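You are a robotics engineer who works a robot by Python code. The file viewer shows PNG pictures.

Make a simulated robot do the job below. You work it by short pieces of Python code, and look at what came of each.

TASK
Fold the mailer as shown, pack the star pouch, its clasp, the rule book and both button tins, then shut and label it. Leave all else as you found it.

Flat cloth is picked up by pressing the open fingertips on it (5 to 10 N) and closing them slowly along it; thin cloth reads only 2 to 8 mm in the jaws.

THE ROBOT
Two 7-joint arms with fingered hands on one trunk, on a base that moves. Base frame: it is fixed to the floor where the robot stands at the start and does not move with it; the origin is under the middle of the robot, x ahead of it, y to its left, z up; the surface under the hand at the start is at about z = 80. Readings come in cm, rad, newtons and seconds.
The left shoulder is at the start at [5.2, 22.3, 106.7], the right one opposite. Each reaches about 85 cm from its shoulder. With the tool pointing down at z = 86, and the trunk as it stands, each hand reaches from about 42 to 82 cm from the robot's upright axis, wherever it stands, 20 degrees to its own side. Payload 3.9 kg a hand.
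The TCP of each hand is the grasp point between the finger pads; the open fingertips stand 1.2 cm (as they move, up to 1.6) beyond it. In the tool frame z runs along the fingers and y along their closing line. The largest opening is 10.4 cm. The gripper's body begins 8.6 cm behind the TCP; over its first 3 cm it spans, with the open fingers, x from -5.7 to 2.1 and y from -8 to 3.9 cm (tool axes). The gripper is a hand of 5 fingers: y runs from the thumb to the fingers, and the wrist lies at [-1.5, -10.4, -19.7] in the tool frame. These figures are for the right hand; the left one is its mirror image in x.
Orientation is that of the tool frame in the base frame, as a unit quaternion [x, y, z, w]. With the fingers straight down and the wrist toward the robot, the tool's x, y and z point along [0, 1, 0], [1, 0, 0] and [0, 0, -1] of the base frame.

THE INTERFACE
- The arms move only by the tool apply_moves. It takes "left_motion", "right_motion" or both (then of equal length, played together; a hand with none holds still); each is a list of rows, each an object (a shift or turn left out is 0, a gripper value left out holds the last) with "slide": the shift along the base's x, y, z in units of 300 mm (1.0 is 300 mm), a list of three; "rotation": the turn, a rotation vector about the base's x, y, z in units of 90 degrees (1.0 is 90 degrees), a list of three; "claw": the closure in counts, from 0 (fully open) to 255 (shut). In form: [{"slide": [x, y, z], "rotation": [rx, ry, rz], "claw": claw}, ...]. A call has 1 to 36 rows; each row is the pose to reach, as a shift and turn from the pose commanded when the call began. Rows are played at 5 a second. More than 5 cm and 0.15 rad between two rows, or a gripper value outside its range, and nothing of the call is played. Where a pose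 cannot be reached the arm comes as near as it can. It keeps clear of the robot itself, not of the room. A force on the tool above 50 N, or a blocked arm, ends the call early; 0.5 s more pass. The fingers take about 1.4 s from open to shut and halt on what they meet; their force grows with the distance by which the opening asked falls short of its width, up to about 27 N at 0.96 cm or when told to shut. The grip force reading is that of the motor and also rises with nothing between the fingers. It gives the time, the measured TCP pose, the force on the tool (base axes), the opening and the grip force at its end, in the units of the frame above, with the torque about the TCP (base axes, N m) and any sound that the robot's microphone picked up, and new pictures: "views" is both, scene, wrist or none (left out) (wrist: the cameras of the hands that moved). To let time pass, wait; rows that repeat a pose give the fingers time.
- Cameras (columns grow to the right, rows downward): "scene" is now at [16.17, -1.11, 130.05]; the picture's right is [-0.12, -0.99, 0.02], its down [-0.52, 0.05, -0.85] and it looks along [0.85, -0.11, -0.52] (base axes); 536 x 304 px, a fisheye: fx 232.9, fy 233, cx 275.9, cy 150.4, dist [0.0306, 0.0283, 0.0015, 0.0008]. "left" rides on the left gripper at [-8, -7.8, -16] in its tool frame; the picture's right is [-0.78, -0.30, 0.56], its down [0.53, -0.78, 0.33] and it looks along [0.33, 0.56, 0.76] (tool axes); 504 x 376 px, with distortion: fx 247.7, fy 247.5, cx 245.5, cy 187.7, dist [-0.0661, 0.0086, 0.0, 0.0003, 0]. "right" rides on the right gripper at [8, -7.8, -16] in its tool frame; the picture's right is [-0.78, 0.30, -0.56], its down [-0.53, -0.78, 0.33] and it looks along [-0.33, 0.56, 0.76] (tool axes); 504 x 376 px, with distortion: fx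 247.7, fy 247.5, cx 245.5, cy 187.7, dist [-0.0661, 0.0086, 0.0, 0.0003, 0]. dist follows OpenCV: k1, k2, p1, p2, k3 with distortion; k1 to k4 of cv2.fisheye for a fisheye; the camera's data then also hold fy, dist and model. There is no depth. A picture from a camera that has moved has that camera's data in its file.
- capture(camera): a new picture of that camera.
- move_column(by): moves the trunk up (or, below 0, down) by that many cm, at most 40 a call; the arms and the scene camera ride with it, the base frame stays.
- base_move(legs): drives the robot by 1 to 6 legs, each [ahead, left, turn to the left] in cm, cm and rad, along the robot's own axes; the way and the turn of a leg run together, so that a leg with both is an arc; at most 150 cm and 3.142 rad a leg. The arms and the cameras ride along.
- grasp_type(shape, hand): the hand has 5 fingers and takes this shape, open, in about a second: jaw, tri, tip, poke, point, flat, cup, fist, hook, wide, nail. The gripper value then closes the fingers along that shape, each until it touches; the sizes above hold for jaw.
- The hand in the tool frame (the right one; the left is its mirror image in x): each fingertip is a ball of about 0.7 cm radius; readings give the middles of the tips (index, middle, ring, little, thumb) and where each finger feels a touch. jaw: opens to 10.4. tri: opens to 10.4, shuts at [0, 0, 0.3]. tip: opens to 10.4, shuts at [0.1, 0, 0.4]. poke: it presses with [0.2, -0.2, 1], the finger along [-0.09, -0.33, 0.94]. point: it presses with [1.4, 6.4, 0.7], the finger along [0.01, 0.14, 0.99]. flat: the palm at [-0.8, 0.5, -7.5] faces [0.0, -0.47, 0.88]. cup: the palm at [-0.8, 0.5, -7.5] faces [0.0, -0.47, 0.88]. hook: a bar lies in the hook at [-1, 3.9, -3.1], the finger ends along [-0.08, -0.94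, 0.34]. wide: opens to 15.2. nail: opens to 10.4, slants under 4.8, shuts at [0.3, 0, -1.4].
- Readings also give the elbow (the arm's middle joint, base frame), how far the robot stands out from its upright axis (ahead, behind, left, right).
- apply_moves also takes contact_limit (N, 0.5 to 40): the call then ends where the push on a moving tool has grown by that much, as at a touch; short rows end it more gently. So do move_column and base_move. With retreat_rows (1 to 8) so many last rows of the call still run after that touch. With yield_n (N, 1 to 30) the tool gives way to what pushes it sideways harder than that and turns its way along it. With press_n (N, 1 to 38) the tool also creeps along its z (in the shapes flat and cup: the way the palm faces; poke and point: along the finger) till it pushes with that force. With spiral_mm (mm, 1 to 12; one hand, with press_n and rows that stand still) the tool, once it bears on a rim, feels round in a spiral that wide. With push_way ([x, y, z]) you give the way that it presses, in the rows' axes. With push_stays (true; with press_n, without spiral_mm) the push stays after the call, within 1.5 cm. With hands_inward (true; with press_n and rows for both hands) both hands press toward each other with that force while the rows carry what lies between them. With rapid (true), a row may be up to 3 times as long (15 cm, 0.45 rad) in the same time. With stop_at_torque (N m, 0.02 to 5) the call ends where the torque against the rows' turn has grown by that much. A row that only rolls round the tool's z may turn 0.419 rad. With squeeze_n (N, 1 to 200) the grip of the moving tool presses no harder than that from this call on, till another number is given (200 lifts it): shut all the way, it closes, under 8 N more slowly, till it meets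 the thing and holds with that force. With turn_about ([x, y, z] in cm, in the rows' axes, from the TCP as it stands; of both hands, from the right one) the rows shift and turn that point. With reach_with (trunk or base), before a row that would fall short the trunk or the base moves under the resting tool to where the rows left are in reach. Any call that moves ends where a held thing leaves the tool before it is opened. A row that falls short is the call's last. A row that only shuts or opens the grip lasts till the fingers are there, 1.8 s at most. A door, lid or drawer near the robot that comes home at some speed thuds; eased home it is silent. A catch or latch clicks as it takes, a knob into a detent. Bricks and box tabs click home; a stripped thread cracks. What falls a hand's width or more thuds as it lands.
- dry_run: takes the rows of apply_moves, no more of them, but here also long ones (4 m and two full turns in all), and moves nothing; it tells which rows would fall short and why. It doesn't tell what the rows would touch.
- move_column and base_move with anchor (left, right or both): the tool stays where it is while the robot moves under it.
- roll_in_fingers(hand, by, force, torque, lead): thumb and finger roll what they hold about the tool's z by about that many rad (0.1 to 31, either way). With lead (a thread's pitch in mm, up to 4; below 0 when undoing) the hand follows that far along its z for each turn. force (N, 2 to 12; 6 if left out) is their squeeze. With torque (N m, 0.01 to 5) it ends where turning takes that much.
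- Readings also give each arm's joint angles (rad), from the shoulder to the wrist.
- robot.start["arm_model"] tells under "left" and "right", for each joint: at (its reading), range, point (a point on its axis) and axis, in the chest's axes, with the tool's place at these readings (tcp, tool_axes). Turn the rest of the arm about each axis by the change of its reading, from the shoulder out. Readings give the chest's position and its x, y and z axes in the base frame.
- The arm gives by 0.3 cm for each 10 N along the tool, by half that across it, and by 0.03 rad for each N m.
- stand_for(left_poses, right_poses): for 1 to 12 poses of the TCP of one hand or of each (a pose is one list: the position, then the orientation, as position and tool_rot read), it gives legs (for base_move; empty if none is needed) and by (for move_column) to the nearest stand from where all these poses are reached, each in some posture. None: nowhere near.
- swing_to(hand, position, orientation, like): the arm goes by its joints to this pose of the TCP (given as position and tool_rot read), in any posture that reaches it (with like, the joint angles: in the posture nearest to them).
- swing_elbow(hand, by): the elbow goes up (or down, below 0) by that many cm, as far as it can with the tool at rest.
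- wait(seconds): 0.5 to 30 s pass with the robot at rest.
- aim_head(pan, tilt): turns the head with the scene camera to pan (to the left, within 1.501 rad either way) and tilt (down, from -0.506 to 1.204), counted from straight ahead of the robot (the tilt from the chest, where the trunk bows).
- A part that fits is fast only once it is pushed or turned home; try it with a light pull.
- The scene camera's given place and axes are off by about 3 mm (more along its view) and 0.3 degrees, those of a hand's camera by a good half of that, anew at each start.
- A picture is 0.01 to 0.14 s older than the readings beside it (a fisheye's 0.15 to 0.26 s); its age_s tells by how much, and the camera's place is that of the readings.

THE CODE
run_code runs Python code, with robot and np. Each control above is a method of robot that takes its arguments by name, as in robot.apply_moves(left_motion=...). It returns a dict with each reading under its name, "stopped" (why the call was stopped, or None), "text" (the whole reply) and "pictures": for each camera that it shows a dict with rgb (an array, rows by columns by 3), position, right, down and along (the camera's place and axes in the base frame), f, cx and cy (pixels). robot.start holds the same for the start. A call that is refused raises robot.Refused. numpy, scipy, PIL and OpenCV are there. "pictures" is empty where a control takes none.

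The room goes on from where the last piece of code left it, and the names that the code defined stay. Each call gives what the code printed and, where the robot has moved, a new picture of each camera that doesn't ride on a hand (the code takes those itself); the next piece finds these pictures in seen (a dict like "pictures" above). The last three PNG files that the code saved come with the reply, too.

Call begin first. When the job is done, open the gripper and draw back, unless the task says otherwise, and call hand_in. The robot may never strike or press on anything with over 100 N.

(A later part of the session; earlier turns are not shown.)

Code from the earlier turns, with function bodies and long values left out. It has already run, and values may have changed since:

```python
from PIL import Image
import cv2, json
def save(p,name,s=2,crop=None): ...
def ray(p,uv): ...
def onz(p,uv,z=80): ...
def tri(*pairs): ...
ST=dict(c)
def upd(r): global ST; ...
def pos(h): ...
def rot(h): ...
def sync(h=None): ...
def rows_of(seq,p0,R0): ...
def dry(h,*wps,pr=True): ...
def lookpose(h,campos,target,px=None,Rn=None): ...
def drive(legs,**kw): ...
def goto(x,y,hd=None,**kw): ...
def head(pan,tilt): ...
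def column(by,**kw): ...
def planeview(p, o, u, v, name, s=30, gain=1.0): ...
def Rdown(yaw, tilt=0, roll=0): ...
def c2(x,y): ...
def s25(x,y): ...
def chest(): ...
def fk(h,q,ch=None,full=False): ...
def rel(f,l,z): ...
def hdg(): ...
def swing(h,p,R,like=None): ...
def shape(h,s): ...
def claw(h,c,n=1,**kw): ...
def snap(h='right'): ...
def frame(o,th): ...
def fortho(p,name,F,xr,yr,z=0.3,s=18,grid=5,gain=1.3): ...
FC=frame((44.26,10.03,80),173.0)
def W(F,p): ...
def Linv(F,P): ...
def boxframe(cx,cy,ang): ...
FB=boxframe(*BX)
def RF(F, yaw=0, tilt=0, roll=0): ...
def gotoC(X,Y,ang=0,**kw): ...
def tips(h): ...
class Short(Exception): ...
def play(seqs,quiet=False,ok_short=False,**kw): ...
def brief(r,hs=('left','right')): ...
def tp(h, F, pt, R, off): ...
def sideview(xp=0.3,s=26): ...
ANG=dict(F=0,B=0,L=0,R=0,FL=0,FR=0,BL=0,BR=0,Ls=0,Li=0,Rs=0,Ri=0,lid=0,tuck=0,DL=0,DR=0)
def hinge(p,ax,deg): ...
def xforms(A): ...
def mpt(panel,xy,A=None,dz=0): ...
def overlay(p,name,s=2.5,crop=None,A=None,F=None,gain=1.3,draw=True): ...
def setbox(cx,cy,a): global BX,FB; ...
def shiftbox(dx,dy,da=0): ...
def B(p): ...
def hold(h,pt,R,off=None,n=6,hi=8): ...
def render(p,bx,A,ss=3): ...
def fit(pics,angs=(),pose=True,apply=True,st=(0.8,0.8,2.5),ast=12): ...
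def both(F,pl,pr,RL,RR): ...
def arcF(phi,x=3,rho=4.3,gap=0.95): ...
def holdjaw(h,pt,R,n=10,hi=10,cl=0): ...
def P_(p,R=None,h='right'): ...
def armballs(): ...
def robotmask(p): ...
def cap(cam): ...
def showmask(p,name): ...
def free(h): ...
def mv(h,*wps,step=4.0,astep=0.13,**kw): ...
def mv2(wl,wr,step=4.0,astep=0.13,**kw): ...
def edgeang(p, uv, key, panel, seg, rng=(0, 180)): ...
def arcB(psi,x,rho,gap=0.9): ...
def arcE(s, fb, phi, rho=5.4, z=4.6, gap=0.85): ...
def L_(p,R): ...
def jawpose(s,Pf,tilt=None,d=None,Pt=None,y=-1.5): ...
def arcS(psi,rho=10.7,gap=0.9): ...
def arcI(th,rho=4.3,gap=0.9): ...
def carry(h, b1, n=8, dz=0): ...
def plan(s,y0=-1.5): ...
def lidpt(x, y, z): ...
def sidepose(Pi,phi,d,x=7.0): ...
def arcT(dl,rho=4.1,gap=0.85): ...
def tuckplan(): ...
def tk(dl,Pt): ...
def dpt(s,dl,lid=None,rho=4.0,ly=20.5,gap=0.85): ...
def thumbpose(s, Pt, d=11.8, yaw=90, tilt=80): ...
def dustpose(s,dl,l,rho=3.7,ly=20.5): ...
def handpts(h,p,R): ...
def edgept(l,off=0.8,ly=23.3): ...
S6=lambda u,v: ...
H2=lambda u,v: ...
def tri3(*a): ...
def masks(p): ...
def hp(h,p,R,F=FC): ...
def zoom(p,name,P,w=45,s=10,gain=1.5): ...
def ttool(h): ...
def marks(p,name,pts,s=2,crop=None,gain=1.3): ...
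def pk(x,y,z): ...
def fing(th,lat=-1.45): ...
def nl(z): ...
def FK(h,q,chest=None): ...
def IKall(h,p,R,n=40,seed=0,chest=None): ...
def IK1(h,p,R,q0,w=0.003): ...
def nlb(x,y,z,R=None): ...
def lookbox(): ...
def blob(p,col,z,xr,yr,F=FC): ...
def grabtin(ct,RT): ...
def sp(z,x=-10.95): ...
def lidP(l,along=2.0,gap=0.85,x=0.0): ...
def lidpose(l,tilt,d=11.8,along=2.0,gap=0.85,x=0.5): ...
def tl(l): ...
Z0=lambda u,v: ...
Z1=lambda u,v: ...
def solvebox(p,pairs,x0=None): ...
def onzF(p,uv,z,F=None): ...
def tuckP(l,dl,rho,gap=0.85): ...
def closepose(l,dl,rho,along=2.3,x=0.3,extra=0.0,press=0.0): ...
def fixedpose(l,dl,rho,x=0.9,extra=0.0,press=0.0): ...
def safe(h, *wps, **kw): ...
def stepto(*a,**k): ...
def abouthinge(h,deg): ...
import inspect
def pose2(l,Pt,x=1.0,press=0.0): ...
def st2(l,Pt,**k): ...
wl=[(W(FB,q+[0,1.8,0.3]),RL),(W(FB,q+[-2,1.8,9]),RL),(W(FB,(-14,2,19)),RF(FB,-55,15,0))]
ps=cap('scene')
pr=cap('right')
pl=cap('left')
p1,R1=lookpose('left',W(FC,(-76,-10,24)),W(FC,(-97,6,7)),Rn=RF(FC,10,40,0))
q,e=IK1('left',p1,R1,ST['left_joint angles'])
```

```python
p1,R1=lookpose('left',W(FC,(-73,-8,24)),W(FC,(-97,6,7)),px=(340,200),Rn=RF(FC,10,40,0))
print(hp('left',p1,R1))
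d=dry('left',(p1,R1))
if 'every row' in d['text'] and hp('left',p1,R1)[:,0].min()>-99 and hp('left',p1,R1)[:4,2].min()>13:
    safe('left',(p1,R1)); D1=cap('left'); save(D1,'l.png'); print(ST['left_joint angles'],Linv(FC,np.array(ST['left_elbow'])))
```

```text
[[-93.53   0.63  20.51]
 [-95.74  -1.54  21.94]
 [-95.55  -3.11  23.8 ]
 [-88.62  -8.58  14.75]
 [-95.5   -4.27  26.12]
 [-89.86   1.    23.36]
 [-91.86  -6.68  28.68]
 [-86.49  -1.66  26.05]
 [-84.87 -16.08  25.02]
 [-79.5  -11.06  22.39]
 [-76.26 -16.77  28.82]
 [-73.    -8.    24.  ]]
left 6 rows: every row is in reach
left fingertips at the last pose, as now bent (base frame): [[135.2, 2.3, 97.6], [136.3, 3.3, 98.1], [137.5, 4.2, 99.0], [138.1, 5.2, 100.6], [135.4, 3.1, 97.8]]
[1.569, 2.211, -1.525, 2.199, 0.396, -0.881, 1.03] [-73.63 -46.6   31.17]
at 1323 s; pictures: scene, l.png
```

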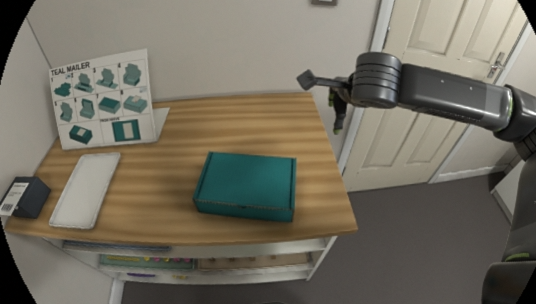

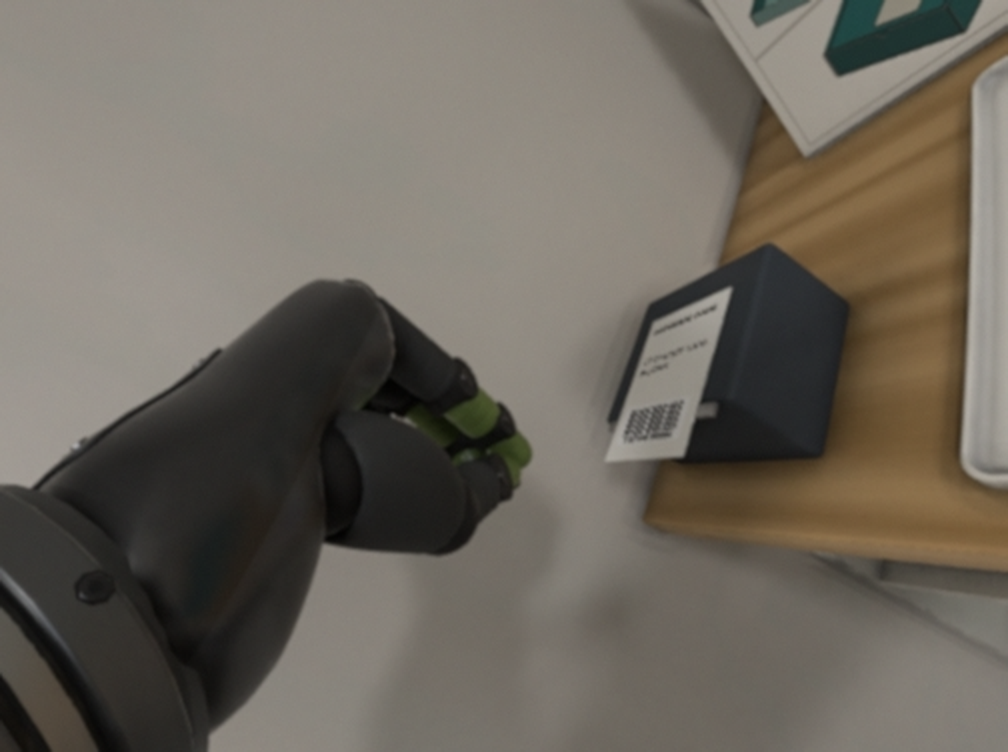

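```python
def lookat(h,c,t,px,Rn,minx=-100,minz=12):
    p1,R1=lookpose(h,W(FC,c),W(FC,t),px=px,Rn=Rn); H=hp(h,p1,R1); print(H.round(0).tolist())
    d=dry(h,(p1,R1))
    ok='every row' in d['text'] and H[:,0].min()>minx and all((H[:,2]>minz)|(H[:,1]<-6))
    if ok: safe(h,(p1,R1)); return cap(h)
    print('not done')
D2=lookat('left',(-83,-18,22),(-97,4,8),(340,220),RF(FC,-15,60,0))
if D2: save(D2,'l.png')
print(ST['left_joint angles'],Linv(FC,np.array(ST['left_elbow'])))
```

```text
[[-98.0, -1.0, 20.0], [-101.0, -2.0, 21.0], [-101.0, -4.0, 23.0], [-97.0, -10.0, 13.0], [-102.0, -5.0, 25.0], [-94.0, -3.0, 23.0], [-100.0, -10.0, 27.0], [-93.0, -7.0, 25.0], [-97.0, -20.0, 21.0], [-90.0, -18.0, 20.0], [-90.0, -25.0, 25.0], [-83.0, -18.0, 22.0]]
left 1 rows: every row is in reach
left fingertips at the last pose, as now bent (base frame): [[141.1, 3.2, 96.7], [142.6, 3.7, 97.0], [144.2, 4.1, 97.7], [145.4, 5.1, 99.0], [141.7, 3.9, 96.7]]
not done
[1.569, 2.211, -1.525, 2.199, 0.396, -0.881, 1.03] [-73.63 -46.6   31.17]
at 1323 s; pictures: scene
```

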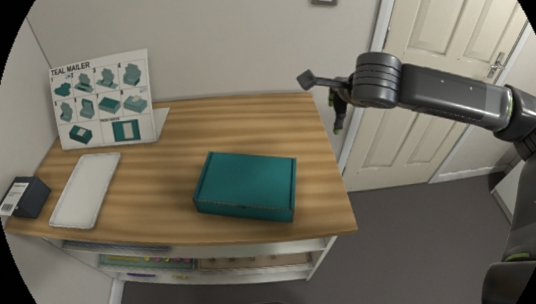

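```python
D2=lookat('left',(-79,-21,16),(-97,4,8),(340,200),RF(FC,-15,60,0),minx=-100.5)
if D2: save(D2,'l.png')
print(ST['left_joint angles'],Linv(FC,np.array(ST['left_elbow'])))
```

```text
[[-96.0, -6.0, 18.0], [-99.0, -8.0, 19.0], [-99.0, -10.0, 20.0], [-94.0, -14.0, 9.0], [-99.0, -12.0, 22.0], [-92.0, -8.0, 20.0], [-97.0, -16.0, 23.0], [-90.0, -12.0, 22.0], [-93.0, -25.0, 15.0], [-86.0, -21.0, 14.0], [-85.0, -30.0, 18.0], [-79.0, -21.0, 16.0]]
left 1 rows: every row is in reach
left fingertips at the last pose, as now bent (base frame): [[139.6, 7.7, 93.8], [141.0, 8.6, 93.9], [142.5, 9.3, 94.5], [143.5, 10.6, 95.7], [140.1, 8.5, 93.7]]
[2.016, 2.559, -1.922, 1.88, 0.241, 0.108, 0.852] [-65.85 -53.67  20.33]
at 1324 s; pictures: scene, l.png
```

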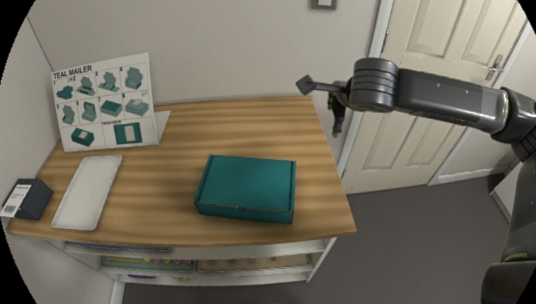

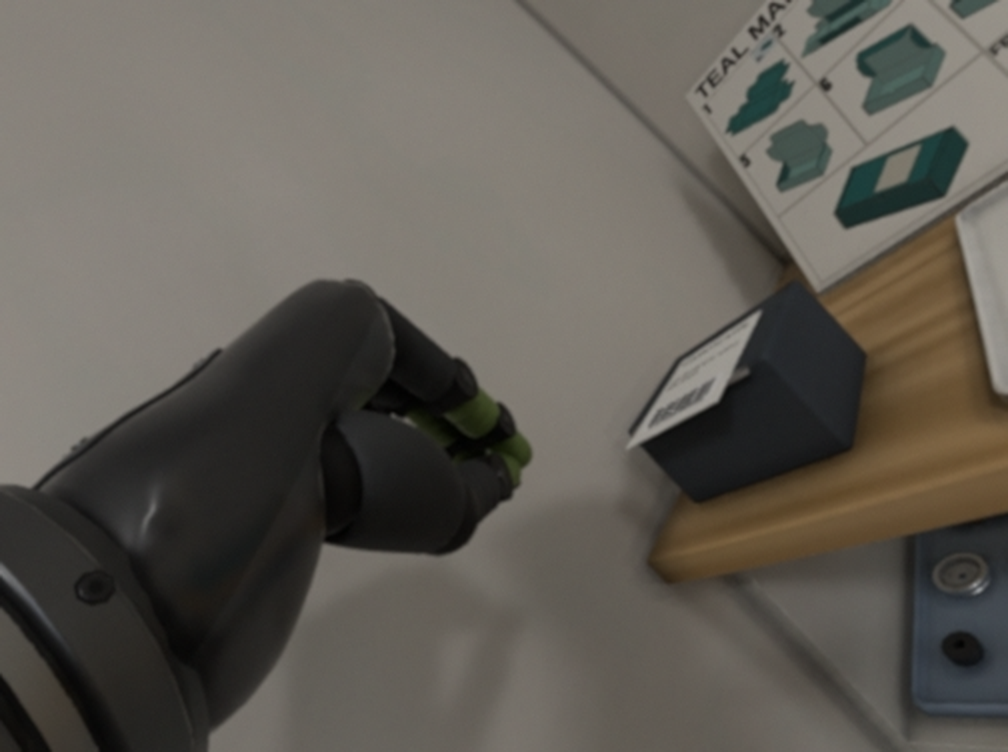

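```python
z1=zoom(D1,'z1.png',W(FC,(-97,5,7)),w=75,s=7); z2=zoom(D2,'z2.png',W(FC,(-96,6,6)),w=75,s=7)
```

```text
z1.png origin (262, 133) s 7
z2.png origin (290, 122) s 7
at 1324 s; pictures: z1.png, z2.png
```

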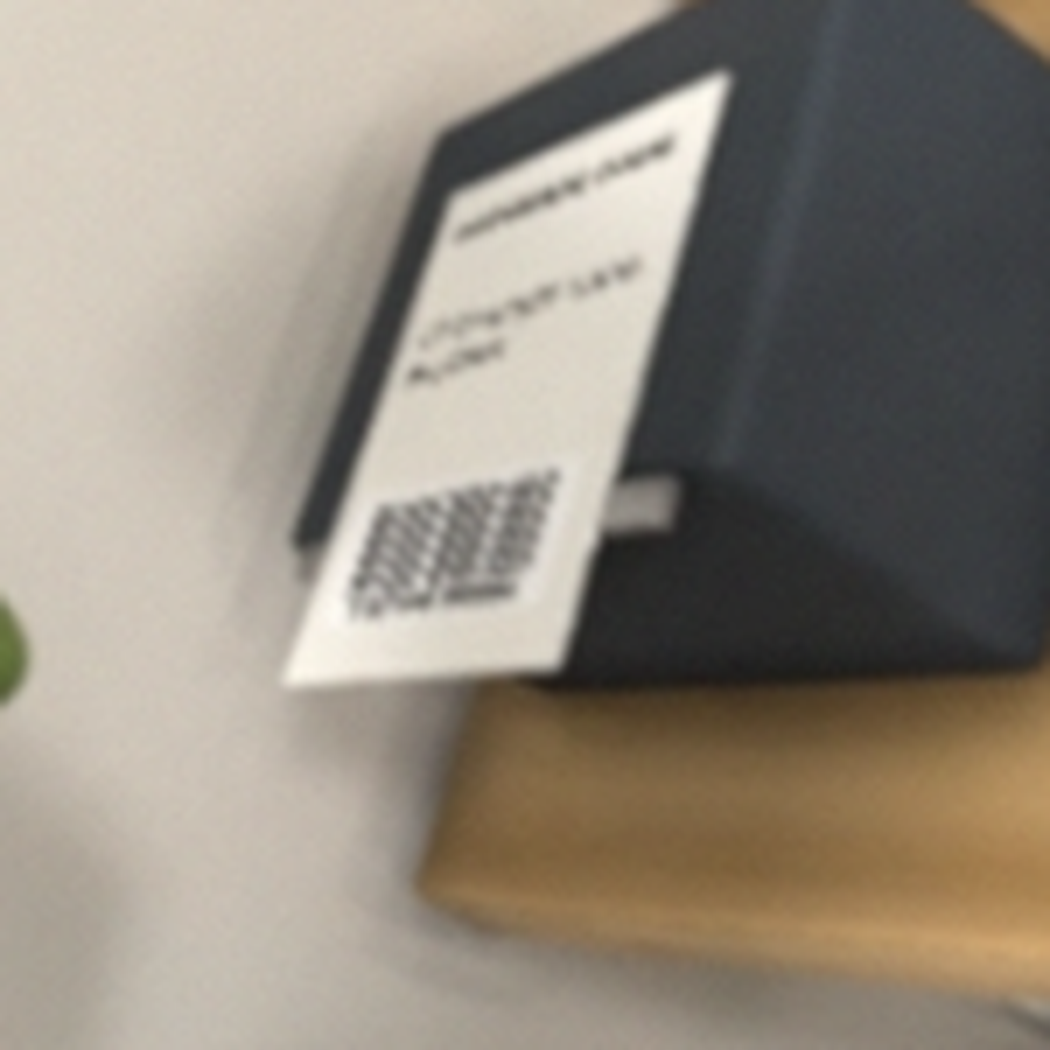

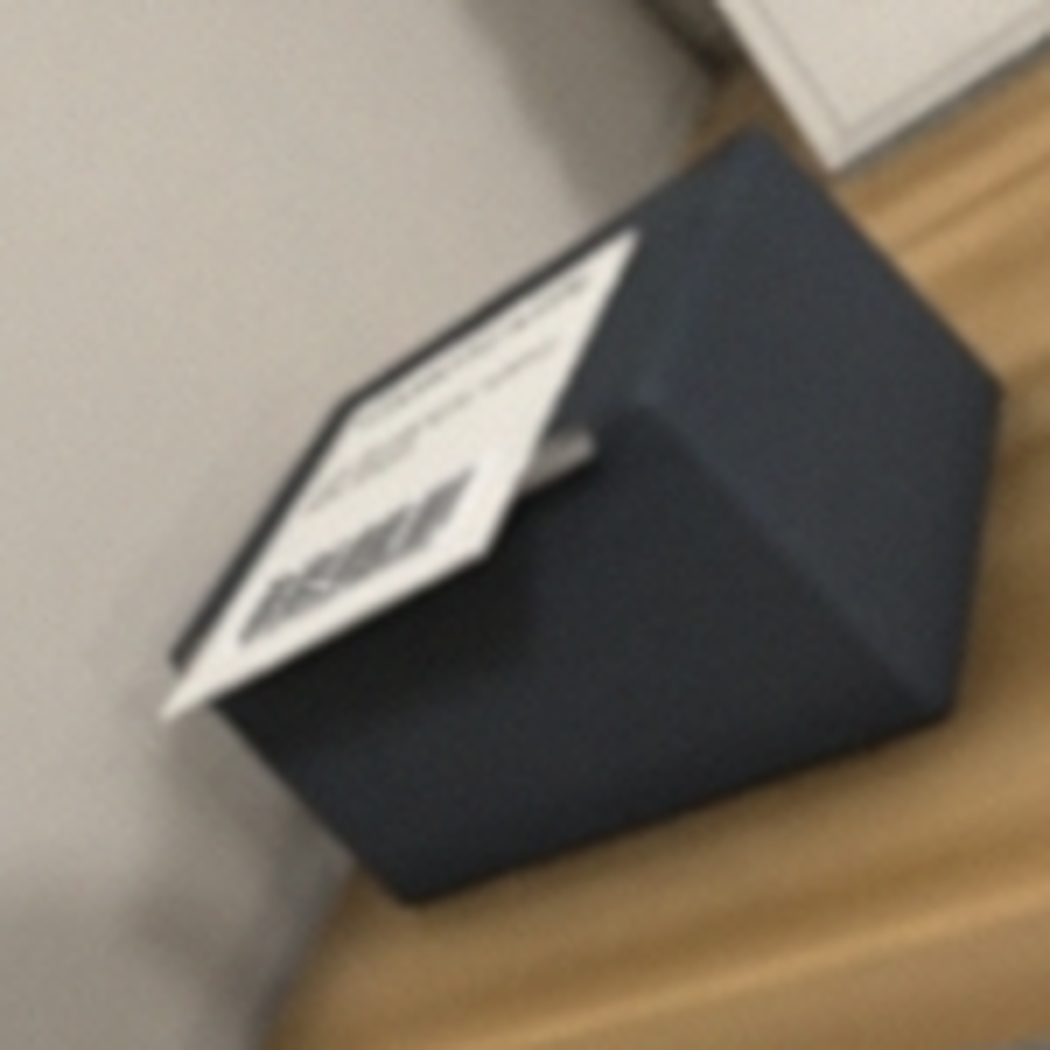

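```python
pairs={'FL':((283,688),(157,724)),'FR':((563,668),(487,551)),'BR':((729,69),(639,227)),'BL':((450,192),(352,412)),'peelR':((675,527),(597,455)),'dFRtop':((718,470),(650,400)),'dFRbot':((1040,660),(948,715)),'dFLbot':((550,690),(412,908)),'cornerTop':((418,885),(265,1050))}
LP={}
for k,(a,b) in pairs.items():
    X,e=tri((D1,z1(*a)),(D2,z2(*b))); LP[k]=Linv(FC,X); print(k,LP[k],e)
print(np.linalg.norm(LP['FL']-LP['FR']),np.linalg.norm(LP['BL']-LP['BR']),np.linalg.norm(LP['BL']-LP['FL']),np.linalg.norm(LP['BR']-LP['FR']))
print(ST['chest position'],ST['chest axes'])
```

```text
FL [-102.16    2.04    7.73] [0.02, 0.02]
FR [-94.3    1.89   7.7 ] [0.03, 0.03]
BR [-94.1   13.4    7.82] [0.03, 0.03]
BL [-102.06   13.79    7.83] [0.01, 0.01]
peelR [-93.21   4.38   7.3 ] [0.01, 0.01]
dFRtop [-92.35   5.13   7.44] [0.07, 0.07]
dFRbot [-92.42   5.43   0.26] [0.04, 0.04]
dFLbot [-104.04    5.63    0.28] [0.11, 0.11]
cornerTop [-104.7     0.49    1.55] [0.16, 0.16]
7.859727320318313 7.972626511254459 11.749362665275644 11.510909263012405
[72.06, 39.89, 110.2] [[-0.1229, -0.9865, -0.1087], [0.9923, -0.1235, -0.001], [-0.0125, -0.108, 0.9941]]
at 1324 s; pictures: none, as the robot has not moved
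```

```python
safe('left',(p1,R1))
Bp=lookat('left',(-60,13,20),(-68,37,7),(360,220),RF(FC,-15,45,0),minx=-98,minz=10)
if Bp: save(Bp,'l.png')
```

```text
[[-71.0, 33.0, 20.0], [-74.0, 32.0, 21.0], [-75.0, 30.0, 22.0], [-72.0, 24.0, 12.0], [-76.0, 29.0, 24.0], [-68.0, 30.0, 22.0], [-75.0, 24.0, 26.0], [-67.0, 26.0, 24.0], [-74.0, 14.0, 20.0], [-67.0, 15.0, 18.0], [-68.0, 7.0, 23.0], [-60.0, 13.0, 20.0]]
left 4 rows: every row is in reach
left fingertips at the last pose, as now bent (base frame): [[111.4, -27.1, 96.0], [113.0, -26.8, 96.2], [114.6, -26.7, 97.0], [115.9, -26.0, 98.4], [112.1, -26.5, 96.0]]
at 1329 s; pictures: scene, l.png
```

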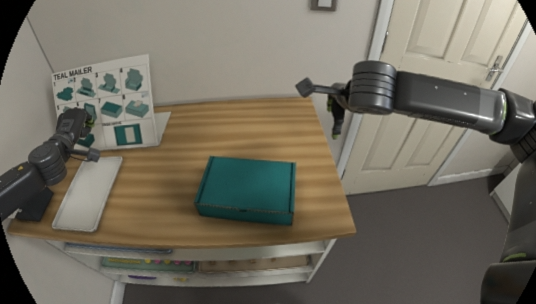

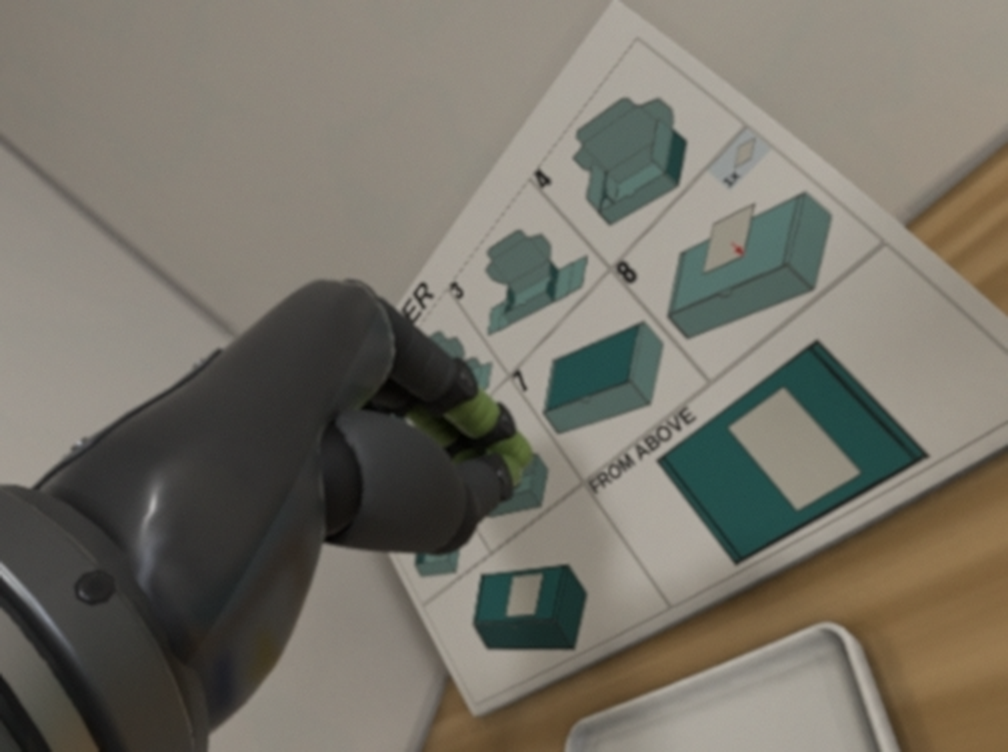

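```python
im=Image.fromarray(np.clip(Bp['rgb'].astype(float)*1.4,0,255).astype(np.uint8)).crop((320,160,475,292)).resize((155*7,132*7),Image.LANCZOS); im.save('z1.png')
im=Image.fromarray(np.clip(Bp['rgb'].astype(float)*1.5,0,255).astype(np.uint8)).crop((225,270,305,335)).resize((80*10,65*10),Image.LANCZOS); im.save('z2.png')
zb=lambda x,y:(320+x/7-.5,160+y/7-.5)
```

```text
at 1329 s; pictures: z1.png, z2.png
```

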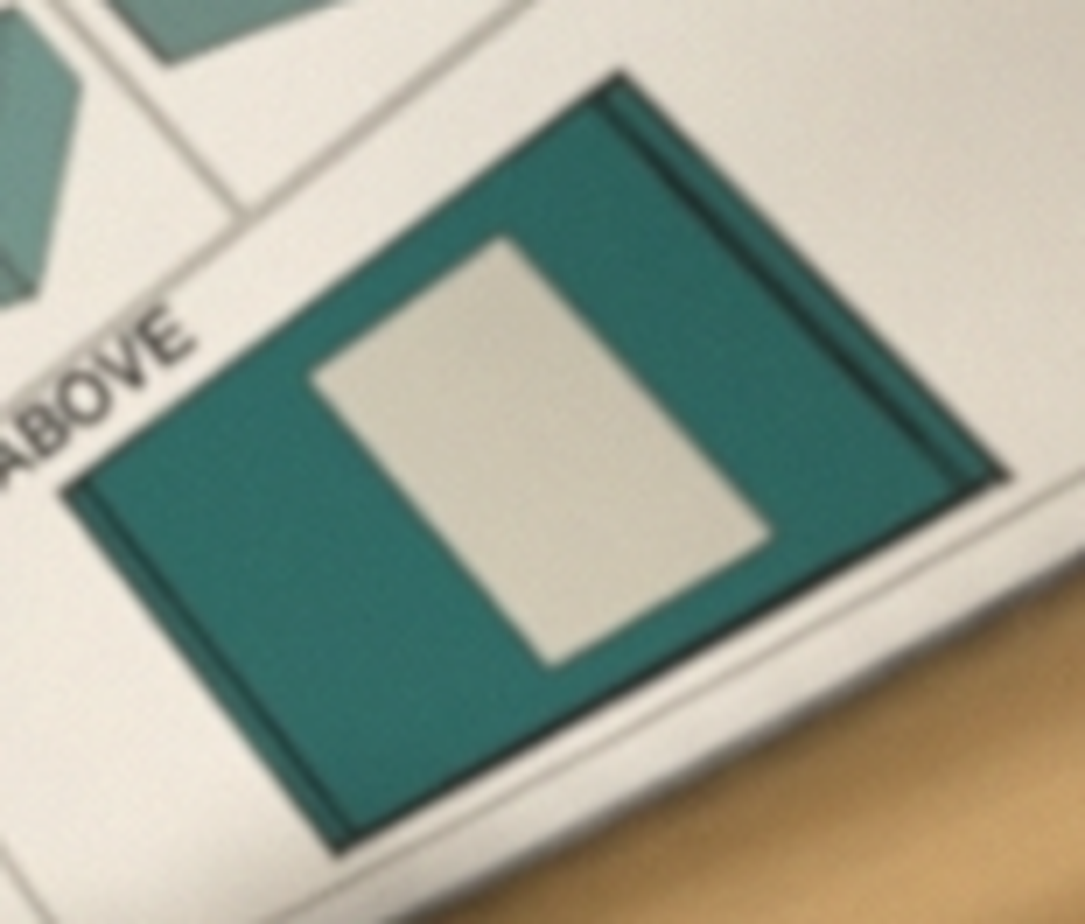

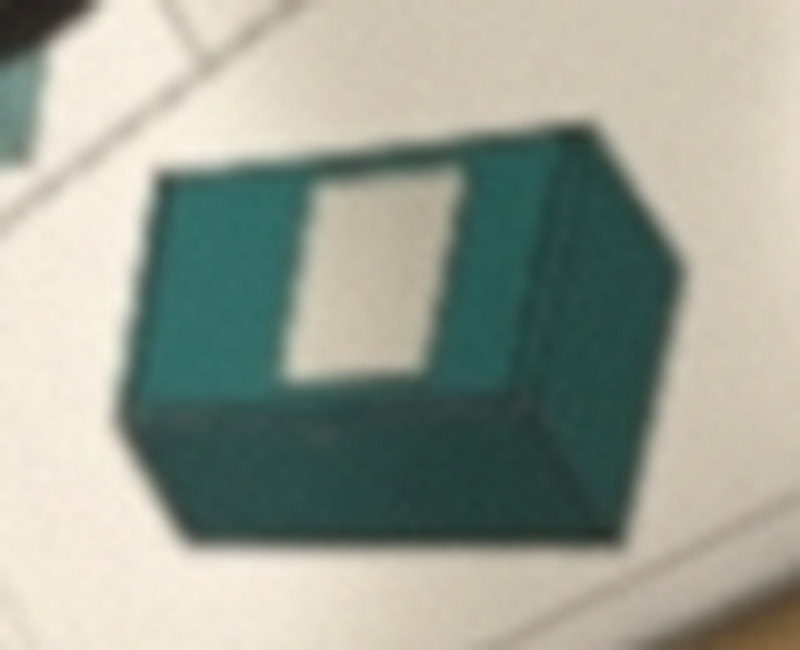

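```python
def npt(p,uv):
    d=ray(p,uv)[0]; return [d@p['right']/(d@p['along']),d@p['down']/(d@p['along'])]
src=np.array([npt(Bp,zb(*u)) for u in [(56,492),(620,66),(1015,477),(336,859)]],np.float32)
dst=np.array([(-11.45,7.55),(11.45,7.55),(11.45,-7.55),(-11.45,-7.55)],np.float32)
H=cv2.getPerspectiveTransform(src,dst)
L=np.array([npt(Bp,zb(*u)) for u in [(306,377),(503,233),(776,535),(551,672)]],np.float32)
Q=cv2.perspectiveTransform(L[None],H)[0]; print(Q,Q.mean(0))
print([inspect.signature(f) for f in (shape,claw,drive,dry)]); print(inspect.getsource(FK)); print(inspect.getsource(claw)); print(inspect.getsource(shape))
```

```text
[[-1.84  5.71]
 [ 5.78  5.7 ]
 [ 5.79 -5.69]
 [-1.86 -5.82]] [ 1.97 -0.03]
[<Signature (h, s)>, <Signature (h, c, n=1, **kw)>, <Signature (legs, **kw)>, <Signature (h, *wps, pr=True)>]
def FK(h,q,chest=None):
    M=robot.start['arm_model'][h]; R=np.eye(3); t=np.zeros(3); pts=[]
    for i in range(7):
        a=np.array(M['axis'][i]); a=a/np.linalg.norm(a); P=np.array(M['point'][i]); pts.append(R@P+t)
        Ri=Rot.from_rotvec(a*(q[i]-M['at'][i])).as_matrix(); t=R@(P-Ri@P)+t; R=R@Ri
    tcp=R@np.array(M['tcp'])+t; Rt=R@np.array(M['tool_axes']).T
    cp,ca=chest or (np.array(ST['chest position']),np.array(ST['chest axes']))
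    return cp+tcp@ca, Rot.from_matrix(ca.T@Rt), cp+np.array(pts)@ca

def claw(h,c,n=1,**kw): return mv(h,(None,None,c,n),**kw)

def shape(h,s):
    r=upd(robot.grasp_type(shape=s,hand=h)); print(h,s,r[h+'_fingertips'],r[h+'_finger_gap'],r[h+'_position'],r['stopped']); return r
at 1329 s; pictures: none, as the robot has not moved
```

```python
safe('left',(W(FC,(-66,8,22)),RF(FC,0,50,0)))
print(ST['left_joint angles'])
cur=Linv(FC,np.r_[ST['robot x, y, heading'][:2],0])[:2]; print(cur)
rg=np.array(robot.start['arm_model']['left']['range'])
def evalstand(X,Y,dz,poses,q0,h='left'):
    dB=FC[1]@np.array([X-cur[0],Y-cur[1],dz]); out=[]
    q=np.array(q0,float)
    for p,R in poses:
        q,e=IK1(h,p-dB,R,q); pts=Linv(FC,FK(h,q)[2]+dB)
        out.append((q.round(2).tolist(),round(e,3),round(float(np.minimum(q-rg[:,0],rg[:,1]-q).min()),2),pts[3].round(0).tolist()))
    return out
for yaw in (0,20,35):
  for (X,Y,dz) in [(-39.5,-33,-15),(-39.5,-45,-15),(-39.5,-55,-15),(-39.5,-45,0),(-39.5,-55,0)]:
    R=RF(FC,yaw,90,0); p=W(FC,(-98,2.8,7.75))
    print(yaw,X,Y,dz,evalstand(X,Y,dz,[(p,R)],[0.5,0.8,-0.3,1.6,0.5,0,0]))
```

```text
[1.833, 2.089, -1.803, 2.423, -0.009, -0.342, 1.461]
[-23.89 -32.81]
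0 -39.5 -33 -15 [([-0.61, 0.74, 0.87, 1.77, 0.44, 0.7, 0.71], np.float64(0.0), 0.54, [-85.0, -44.0, -4.0])]
0 -39.5 -45 -15 [([-0.2, 0.94, 0.48, 1.54, 0.56, 0.64, 0.52], np.float64(0.0), 0.95, [-89.0, -45.0, -4.0])]
0 -39.5 -55 -15 [([0.32, 1.01, -0.03, 1.23, 0.64, 0.69, 0.43], np.float64(0.0), 1.2, [-90.0, -46.0, -2.0])]
0 -39.5 -45 0 [([-0.03, 0.88, 0.06, 1.14, 0.6, 1.06, 0.42], np.float64(0.0), 0.94, [-87.0, -42.0, 9.0])]
0 -39.5 -55 0 [([0.49, 0.81, -0.26, 0.73, 0.51, 1.1, 0.49], np.float64(0.0), 0.69, [-85.0, -41.0, 9.0])]
20 -39.5 -33 -15 [([-0.42, 0.5, 0.85, 2.0, 0.56, 0.36, 0.23], np.float64(0.0), 0.52, [-79.0, -42.0, -10.0])]
20 -39.5 -45 -15 [([-0.02, 0.6, 0.57, 1.76, 0.57, 0.29, 0.04], np.float64(0.0), 0.75, [-81.0, -43.0, -12.0])]
20 -39.5 -55 -15 [([0.33, 0.64, 0.31, 1.46, 0.59, 0.34, -0.06], np.float64(0.0), 1.05, [-82.0, -44.0, -10.0])]
20 -39.5 -45 0 [([-0.05, 0.6, 0.31, 1.38, 0.6, 0.78, 0.02], np.float64(0.0), 1.0, [-81.0, -44.0, 3.0])]
20 -39.5 -55 0 [([0.33, 0.63, 0.05, 1.03, 0.61, 0.83, 0.0], np.float64(0.0), 1.0, [-81.0, -43.0, 4.0])]
35 -39.5 -33 -15 [([-0.19, 0.28, 0.83, 2.11, 0.71, 0.16, -0.28], np.float64(0.0), 0.4, [-73.0, -37.0, -15.0])]
35 -39.5 -45 -15 [([0.14, 0.38, 0.58, 1.84, 1.0, 0.21, -0.75], np.float64(0.001), 0.67, [-75.0, -39.0, -15.0])]
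35 -39.5 -55 -15 [([0.46, 0.35, 0.46, 1.52, 0.54, 0.25, -0.45], np.float64(0.0), 0.75, [-74.0, -39.0, -13.0])]
35 -39.5 -45 0 [([0.05, 0.36, 0.43, 1.46, 0.57, 0.67, -0.28], np.float64(0.0), 0.76, [-74.0, -41.0, -1.0])]
35 -39.5 -55 0 [([0.37, 0.43, 0.23, 1.11, 0.61, 0.76, -0.34], np.float64(0.0), 0.83, [-76.0, -42.0, 2.0])]
at 1331 s; pictures: scene
```

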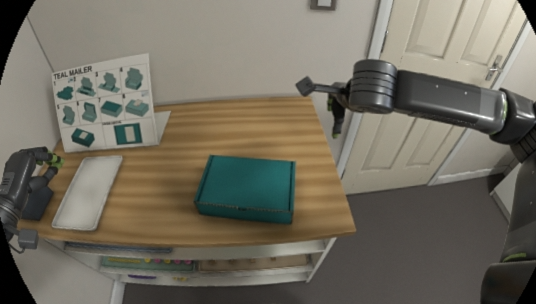

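```python
head(1.5,0.7); a=cap('scene'); head(-1.5,0.7); b=cap('scene'); head(0.5,0.6)
pts=[W(FC,(X,Y,-79.7)) for X in (-75,-40,-5) for Y in (-70,-95)]
marks(a,'a.png',pts); marks(b,'b.png',pts)
print(Linv(FC,np.array([0,0,0])))
```

```text
[ 42.71  15.35 -80.  ]
at 1338 s; pictures: scene, a.png, b.png
```

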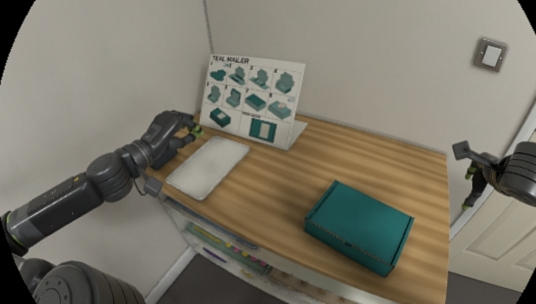

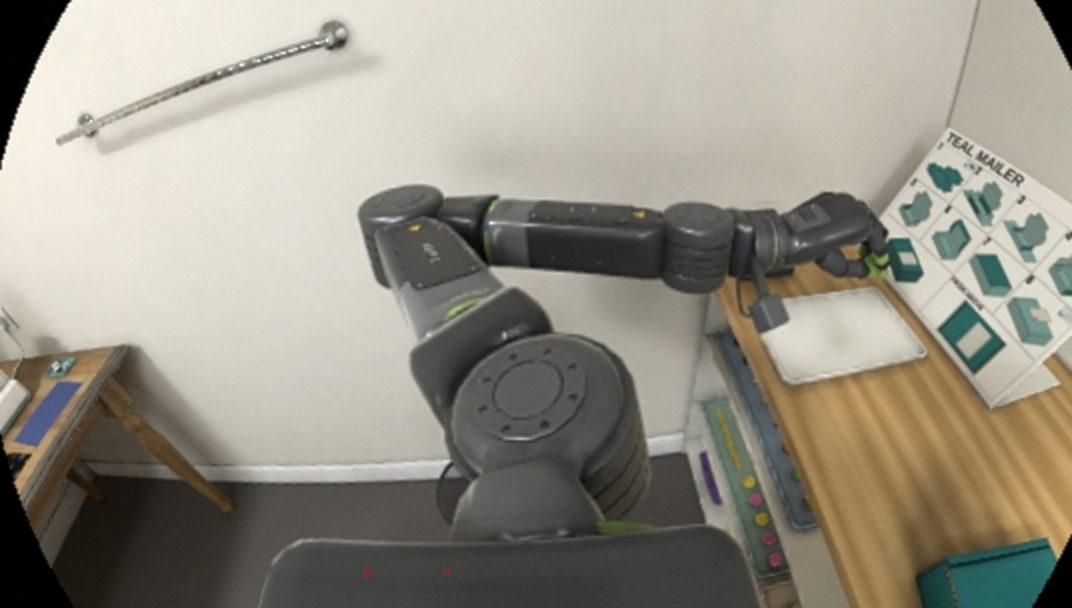

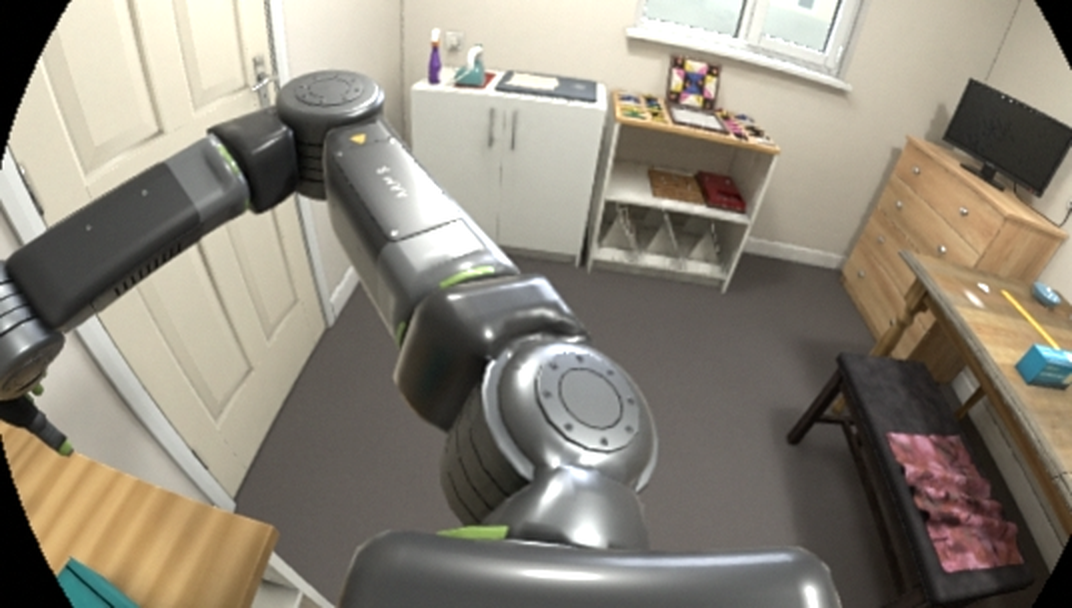

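```python
for nm,p,uv,z in [('benchleg',b,(793,440),-80),('benchTop near corner',b,(838,357),-35),('benchTop2',b,(935,595),-35),('tableleg',a,(228,510),-80),('table corner',a,(132,347),-5),('table edge',a,(30,520),-5)]:
    print(nm,onzF(p,(uv[0]/2,uv[1]/2),z,FC))
print(ST['stands out'],Linv(FC,np.array(ST['left_elbow'])))
```

```text
benchleg [  77.88 -127.93  -80.  ]
benchTop near corner [  78.29 -121.29  -35.  ]
benchTop2 [   3.66 -122.29  -35.  ]
tableleg [ -95.47 -156.17  -80.  ]
table corner [-103.11 -139.13   -5.  ]
table edge [ -53.77 -136.92   -5.  ]
[60.5, 40.8, 58.4, 52.3] [-75.7  -43.48  27.03]
at 1338 s; pictures: none, as the robot has not moved
```

```python
r=gotoC(-39.5,-48); sync()
cur=Linv(FC,np.r_[ST['robot x, y, heading'][:2],0])[:2]; print(cur,ST['robot x, y, heading'],r['stopped'])
shape('left','tri')
print(ST['left_joint angles'],Linv(FC,pos('left')),Linv(FC,np.array(ST['left_elbow'])))
Rg=RF(FC,18,90,0); pg=W(FC,(-97.8,2.75,7.75)); ppre=pg-Rg.apply([0,0,14])+FC[1]@np.array([4,0,3])
print(hp('left',ppre,Rg))
print(evalstand(cur[0],cur[1],0,[(ppre,Rg),(pg,Rg)],[0.2,0.7,0.1,1.5,0.6,0.7,0]))
d=dry('left',(ppre,Rg),(pg,Rg))
```

```text
base [89.12, 53.51, -1.69] None
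[-39.23 -48.62] [89.12, 53.51, -1.69] None
left tri [[-0.93, 5.51, 0.43], [0.89, 5.27, 0.62], [2.39, -0.93, -5.17], [3.6, -0.95, -5.64], [0.01, -5.49, 0.24]] 9.81 [125.98, 7.61, 102.09] None
[1.829, 2.089, -1.798, 2.423, -0.005, -0.346, 1.461] [-81.41  -7.56  22.09] [-90.62 -58.54  27.2 ]
[[-89.   -10.09  16.65]
 [-92.14 -11.43  16.75]
 [-92.98 -13.7   16.45]
 [-89.54 -10.37   4.75]
 [-93.75 -16.16  16.75]
 [-85.96 -13.63  16.75]
 [-92.24 -20.51  14.65]
 [-84.82 -18.09  14.65]
 [-91.31 -23.36   2.75]
 [-83.89 -20.95   2.75]
 [-84.81 -29.76   0.35]
 [-76.92 -23.31   2.95]]
[([-0.44, 0.42, 0.46, 1.89, 0.63, 0.7, -0.07], np.float64(0.0), 0.62, [-76.0, -59.0, 4.0]), ([0.07, 0.62, 0.24, 1.26, 0.55, 0.79, 0.08], np.float64(0.0), 1.02, [-81.0, -44.0, 3.0])]
left 4 rows: every row is in reach
left fingertips at the last pose, as now bent (base frame): [[140.1, -5.3, 93.4], [141.9, -5.1, 93.3], [142.3, 0.8, 86.8], [143.4, 1.6, 86.8], [141.0, -5.0, 81.9]]
at 1341 s; pictures: scene
```

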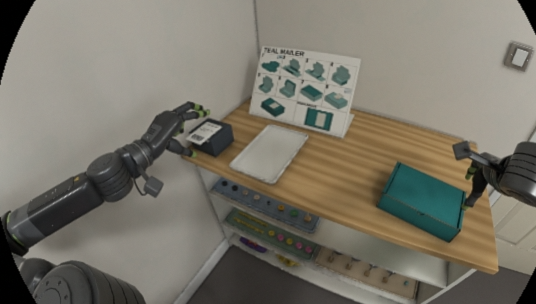

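```python
pA=W(FC,(-84,-12,16)); RA=Rg
qA,e=IK1('left',pA,RA,[-0.3,0.5,0.4,1.9,0.6,0.7,0]); print(qA,e)
q0=np.array(ST['left_joint angles'])
for s in np.linspace(0,1,9):
    p,R,pts=FK('left',q0+(qA-q0)*s); H=hp('left',p,R); print(round(s,2),Linv(FC,p).round(0),'elbow',Linv(FC,pts[3]).round(0),'minX',H[:,0].min().round(0),'maxY',H[:,1].max().round(0),'minz',H[:,2].min().round(0))
```

```text
[-0.47  0.27  0.51  2.18  0.6   0.49 -0.15] 8.221982895341224e-06
0.0 [-81.  -8.  22.] elbow [-91. -59.  27.] minX -87.0 maxY -4.0 minz 17.0
0.12 [-73.  -5.  23.] elbow [-94. -52.  31.] minX -83.0 maxY -0.0 minz 18.0
0.25 [-64.  -3.  22.] elbow [-95. -45.  30.] minX -76.0 maxY 1.0 minz 18.0
0.38 [-55.  -4.  23.] elbow [-94. -39.  26.] minX -72.0 maxY -1.0 minz 19.0
0.5 [-50.  -4.  26.] elbow [-92. -36.  19.] minX -69.0 maxY -2.0 minz 20.0
0.62 [-51.  -4.  28.] elbow [-88. -37.  11.] minX -68.0 maxY -3.0 minz 21.0
0.75 [-58.  -3.  28.] elbow [-83. -43.   5.] minX -71.0 maxY -2.0 minz 17.0
0.88 [-70.  -4.  24.] elbow [-78. -51.   2.] minX -78.0 maxY -3.0 minz 11.0
1.0 [-84. -12.  16.] elbow [-71. -60.   3.] minX -88.0 maxY -12.0 minz 6.0
at 1341 s; pictures: none, as the robot has not moved
```

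```python
safe('left',(W(FC,(-76,-7,22)),RF(FC,5,65,0)))
print(ST['left_joint angles'],Linv(FC,np.array(ST['left_elbow'])))
r=upd(robot.swing_elbow(hand='left',by=-25)); sync('left'); print(r['stopped'],ST['left_joint angles'],Linv(FC,np.array(ST['left_elbow'])))
safe('left',(pA,RA)); print(ST['left_joint angles'],Linv(FC,np.array(ST['left_elbow'])))
r=claw('left',170,n=3); print(ttool('left'))
D3=cap('left'); save(D3,'l.png')
```

```text
t=1342.5
 l C=[-78.45  -7.23  22.17] F=[ 0.41 -0.05 -0.8 ] T=[-0.02 -0.    0.01] gap=10.32 gf=0.2
  # left hand out of reach, approached as far as the arm can: row 2 (row 2: joint 4 at its end (1 is at the shoulder); short by 0.6 cm and 0.035 rad)
Traceback (most recent call last):
  File "code238", line 1, in <module>
    safe('left',(W(FC,(-76,-7,22)),RF(FC,5,65,0)))
    ~~~~^^^^^^^^^^^^^^^^^^^^^^^^^^^^^^^^^^^^^^^^^^
  File "code210", line 11, in safe
    try: r=mv(h,w,quiet=True,**kw); break
           ~~^^^^^^^^^^^^^^^^^^^^^
  File "code61", line 6, in mv
    return play({h:interp(*CMD[h],wps,step,astep)},**kw)
  File "code41", line 16, in play
    brief(r,tuple(seqs)); raise Short()
                          ^^^^^^^^^^^^^
Short
at 1342 s; pictures: scene
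```

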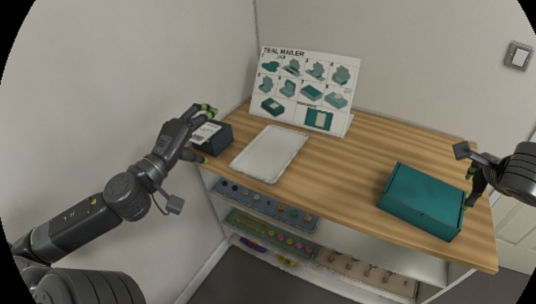

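```python
safe('left',(W(FC,(-77,-1,21)),RF(FC,5,65,0)))
print(ST['left_joint angles'],Linv(FC,np.array(ST['left_elbow'])))
r=upd(robot.swing_elbow(hand='left',by=-25)); sync('left'); print(r['stopped'],ST['left_joint angles'],Linv(FC,np.array(ST['left_elbow'])))
d=dry('left',(pA,RA))
if 'every row' in d['text']:
    safe('left',(pA,RA)); print(ST['left_joint angles'],Linv(FC,np.array(ST['left_elbow'])))
    r=claw('left',170,n=3); print(ttool('left'))
D3=cap('left'); save(D3,'l.png')
```

```text
[2.328, 1.751, -2.58, 2.363, -0.782, -0.864, 1.997] [-93.91 -47.12  25.74]
None [2.328, 1.751, -2.58, 2.363, -0.782, -0.864, 1.997] [-93.91 -47.12  25.74]
left 2 rows: every row is in reach
left fingertips at the last pose, as now bent (base frame): [[128.5, 11.3, 101.7], [130.1, 11.6, 101.9], [130.6, 17.7, 95.3], [131.6, 18.6, 95.2], [129.3, 11.6, 90.0]]
[1.621, 1.613, -2.58, 2.183, -1.478, -1.82, 2.393] [-94.31 -44.8   28.09]
t=1347.8
 l C=[-84.02 -12.36  15.89] F=[ 0.14 -0.29  0.2 ] T=[ 0.02 -0.01  0.04] gap=3.57 gf=0.0
  # left_mean force: [-0.18, 0.13, -0.06]
  # right_mean force: [-0.25, 0.02, -0.11]
[[-0.78  2.38  0.43]
 [ 0.88  2.53  0.35]
 [ 2.44 -0.75 -5.48]
 [ 3.56 -0.87 -6.16]
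 [ 0.01 -2.52  0.25]]
at 1348 s; pictures: scene, l.png
```

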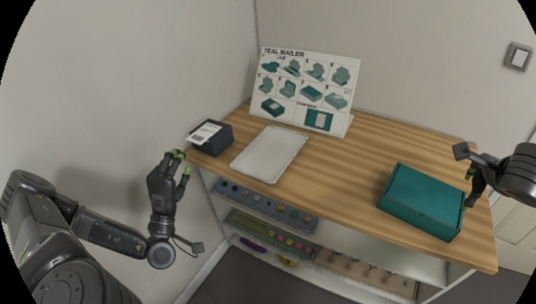

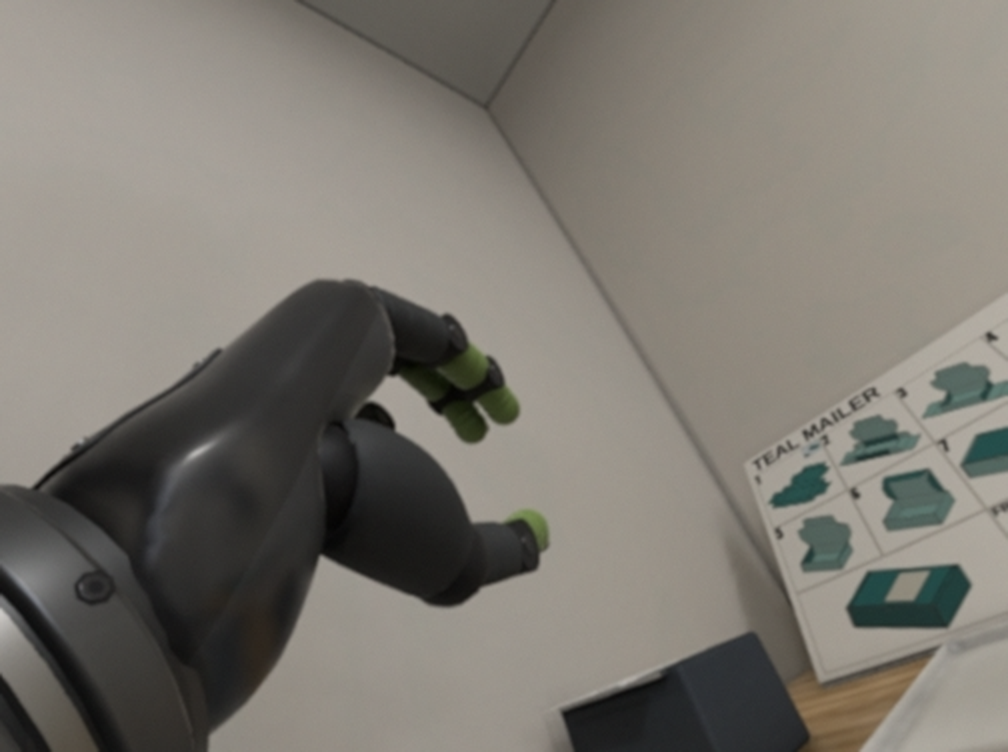

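```python
def pathcheck(h,q1):
    q0=np.array(ST[h+'_joint angles'])
    for s in np.linspace(0,1,9):
        p,R,pts=FK(h,q0+(np.array(q1)-q0)*s); H=hp(h,p,R); print(round(s,2),Linv(FC,p).round(0),'elbow',Linv(FC,pts[3]).round(0),'minX',H[:,0].min().round(0),'maxY',H[:,1].max().round(0),'minz',H[:,2].min().round(0))
qA,e=IK1('left',pA,RA,[-0.3,0.5,0.4,1.9,0.6,0.7,0]); print(qA,e)
pathcheck('left',qA)
```

```text
[-0.48  0.27  0.5   2.17  0.6   0.5  -0.15] 7.967633695029573e-06
0.0 [-84. -12.  16.] elbow [-94. -45.  28.] minX -88.0 maxY -12.0 minz 6.0
0.12 [-79.  -5.  11.] elbow [-94. -39.  27.] minX -82.0 maxY -2.0 minz 6.0
0.25 [-71.   0.   6.] elbow [-92. -35.  23.] minX -75.0 maxY 4.0 minz 1.0
0.38 [-61.   1.   2.] elbow [-90. -33.  18.] minX -68.0 maxY 6.0 minz -2.0
0.5 [-52.   0.   2.] elbow [-87. -34.  12.] minX -63.0 maxY 5.0 minz -2.0
0.62 [-49.  -0.   6.] elbow [-84. -38.   6.] minX -61.0 maxY 4.0 minz 2.0
0.75 [-53.   0.  12.] elbow [-80. -44.   3.] minX -65.0 maxY 4.0 minz 6.0
0.88 [-67.  -2.  15.] elbow [-76. -52.   1.] minX -74.0 maxY -1.0 minz 8.0
1.0 [-84. -12.  16.] elbow [-71. -60.   3.] minX -88.0 maxY -12.0 minz 6.0
at 1348 s; pictures: none, as the robot has not moved
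```

```python
column(12)
r=gotoC(-31,-57); sync(); print(r['stopped'],Linv(FC,pos('left')),Linv(FC,pos('right')))
pS,RS=pos('left')+FC[1]@np.array([0,2,0]),rot('left')
qA,e=IK1('left',pS,RS,[-0.3,0.5,0.4,1.9,0.6,0.7,0]); print(qA,e)
pathcheck('left',qA)
try:
    swing('left',pS,RS,like=qA)
except robot.Refused as ex: print('refused',ex)
print(ST['left_joint angles'],Linv(FC,np.array(ST['left_elbow'])))
```

```text
col [89.48, 55.78, 121.92] [-33.8, 5.3] None
base [82.46, 62.42, -1.691] None
None [-76.09 -20.62  27.94] [-11.78  -2.33  29.24]
[-0.41  0.28  0.45  2.09  0.58  0.44 -0.18] 8.513251650756173e-06
0.0 [-76. -21.  28.] elbow [-86. -54.  40.] minX -80.0 maxY -20.0 minz 18.0
0.12 [-71. -14.  23.] elbow [-86. -50.  37.] minX -75.0 maxY -11.0 minz 17.0
0.25 [-65.  -9.  17.] elbow [-84. -47.  32.] minX -68.0 maxY -6.0 minz 12.0
0.38 [-57.  -8.  14.] elbow [-82. -46.  28.] minX -62.0 maxY -4.0 minz 10.0
0.5 [-50.  -8.  14.] elbow [-79. -48.  23.] minX -58.0 maxY -3.0 minz 10.0
0.62 [-47.  -8.  18.] elbow [-75. -50.  18.] minX -58.0 maxY -3.0 minz 13.0
0.75 [-51.  -8.  23.] elbow [-72. -55.  15.] minX -61.0 maxY -4.0 minz 17.0
0.88 [-61. -10.  26.] elbow [-68. -61.  13.] minX -69.0 maxY -9.0 minz 20.0
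1.0 [-76. -19.  28.] elbow [-64. -67.  13.] minX -80.0 maxY -18.0 minz 18.0
t=1357.8
 l C=[-76.11 -18.56  28.02] F=[0.1  0.82 0.9 ] T=[ 0.   -0.01  0.03] gap=3.57 gf=0.0
[-0.625, 1.328, -0.169, 2.087, 1.623, 1.501, -0.77] [-85.53 -58.76  34.67]
at 1358 s; pictures: scene
```

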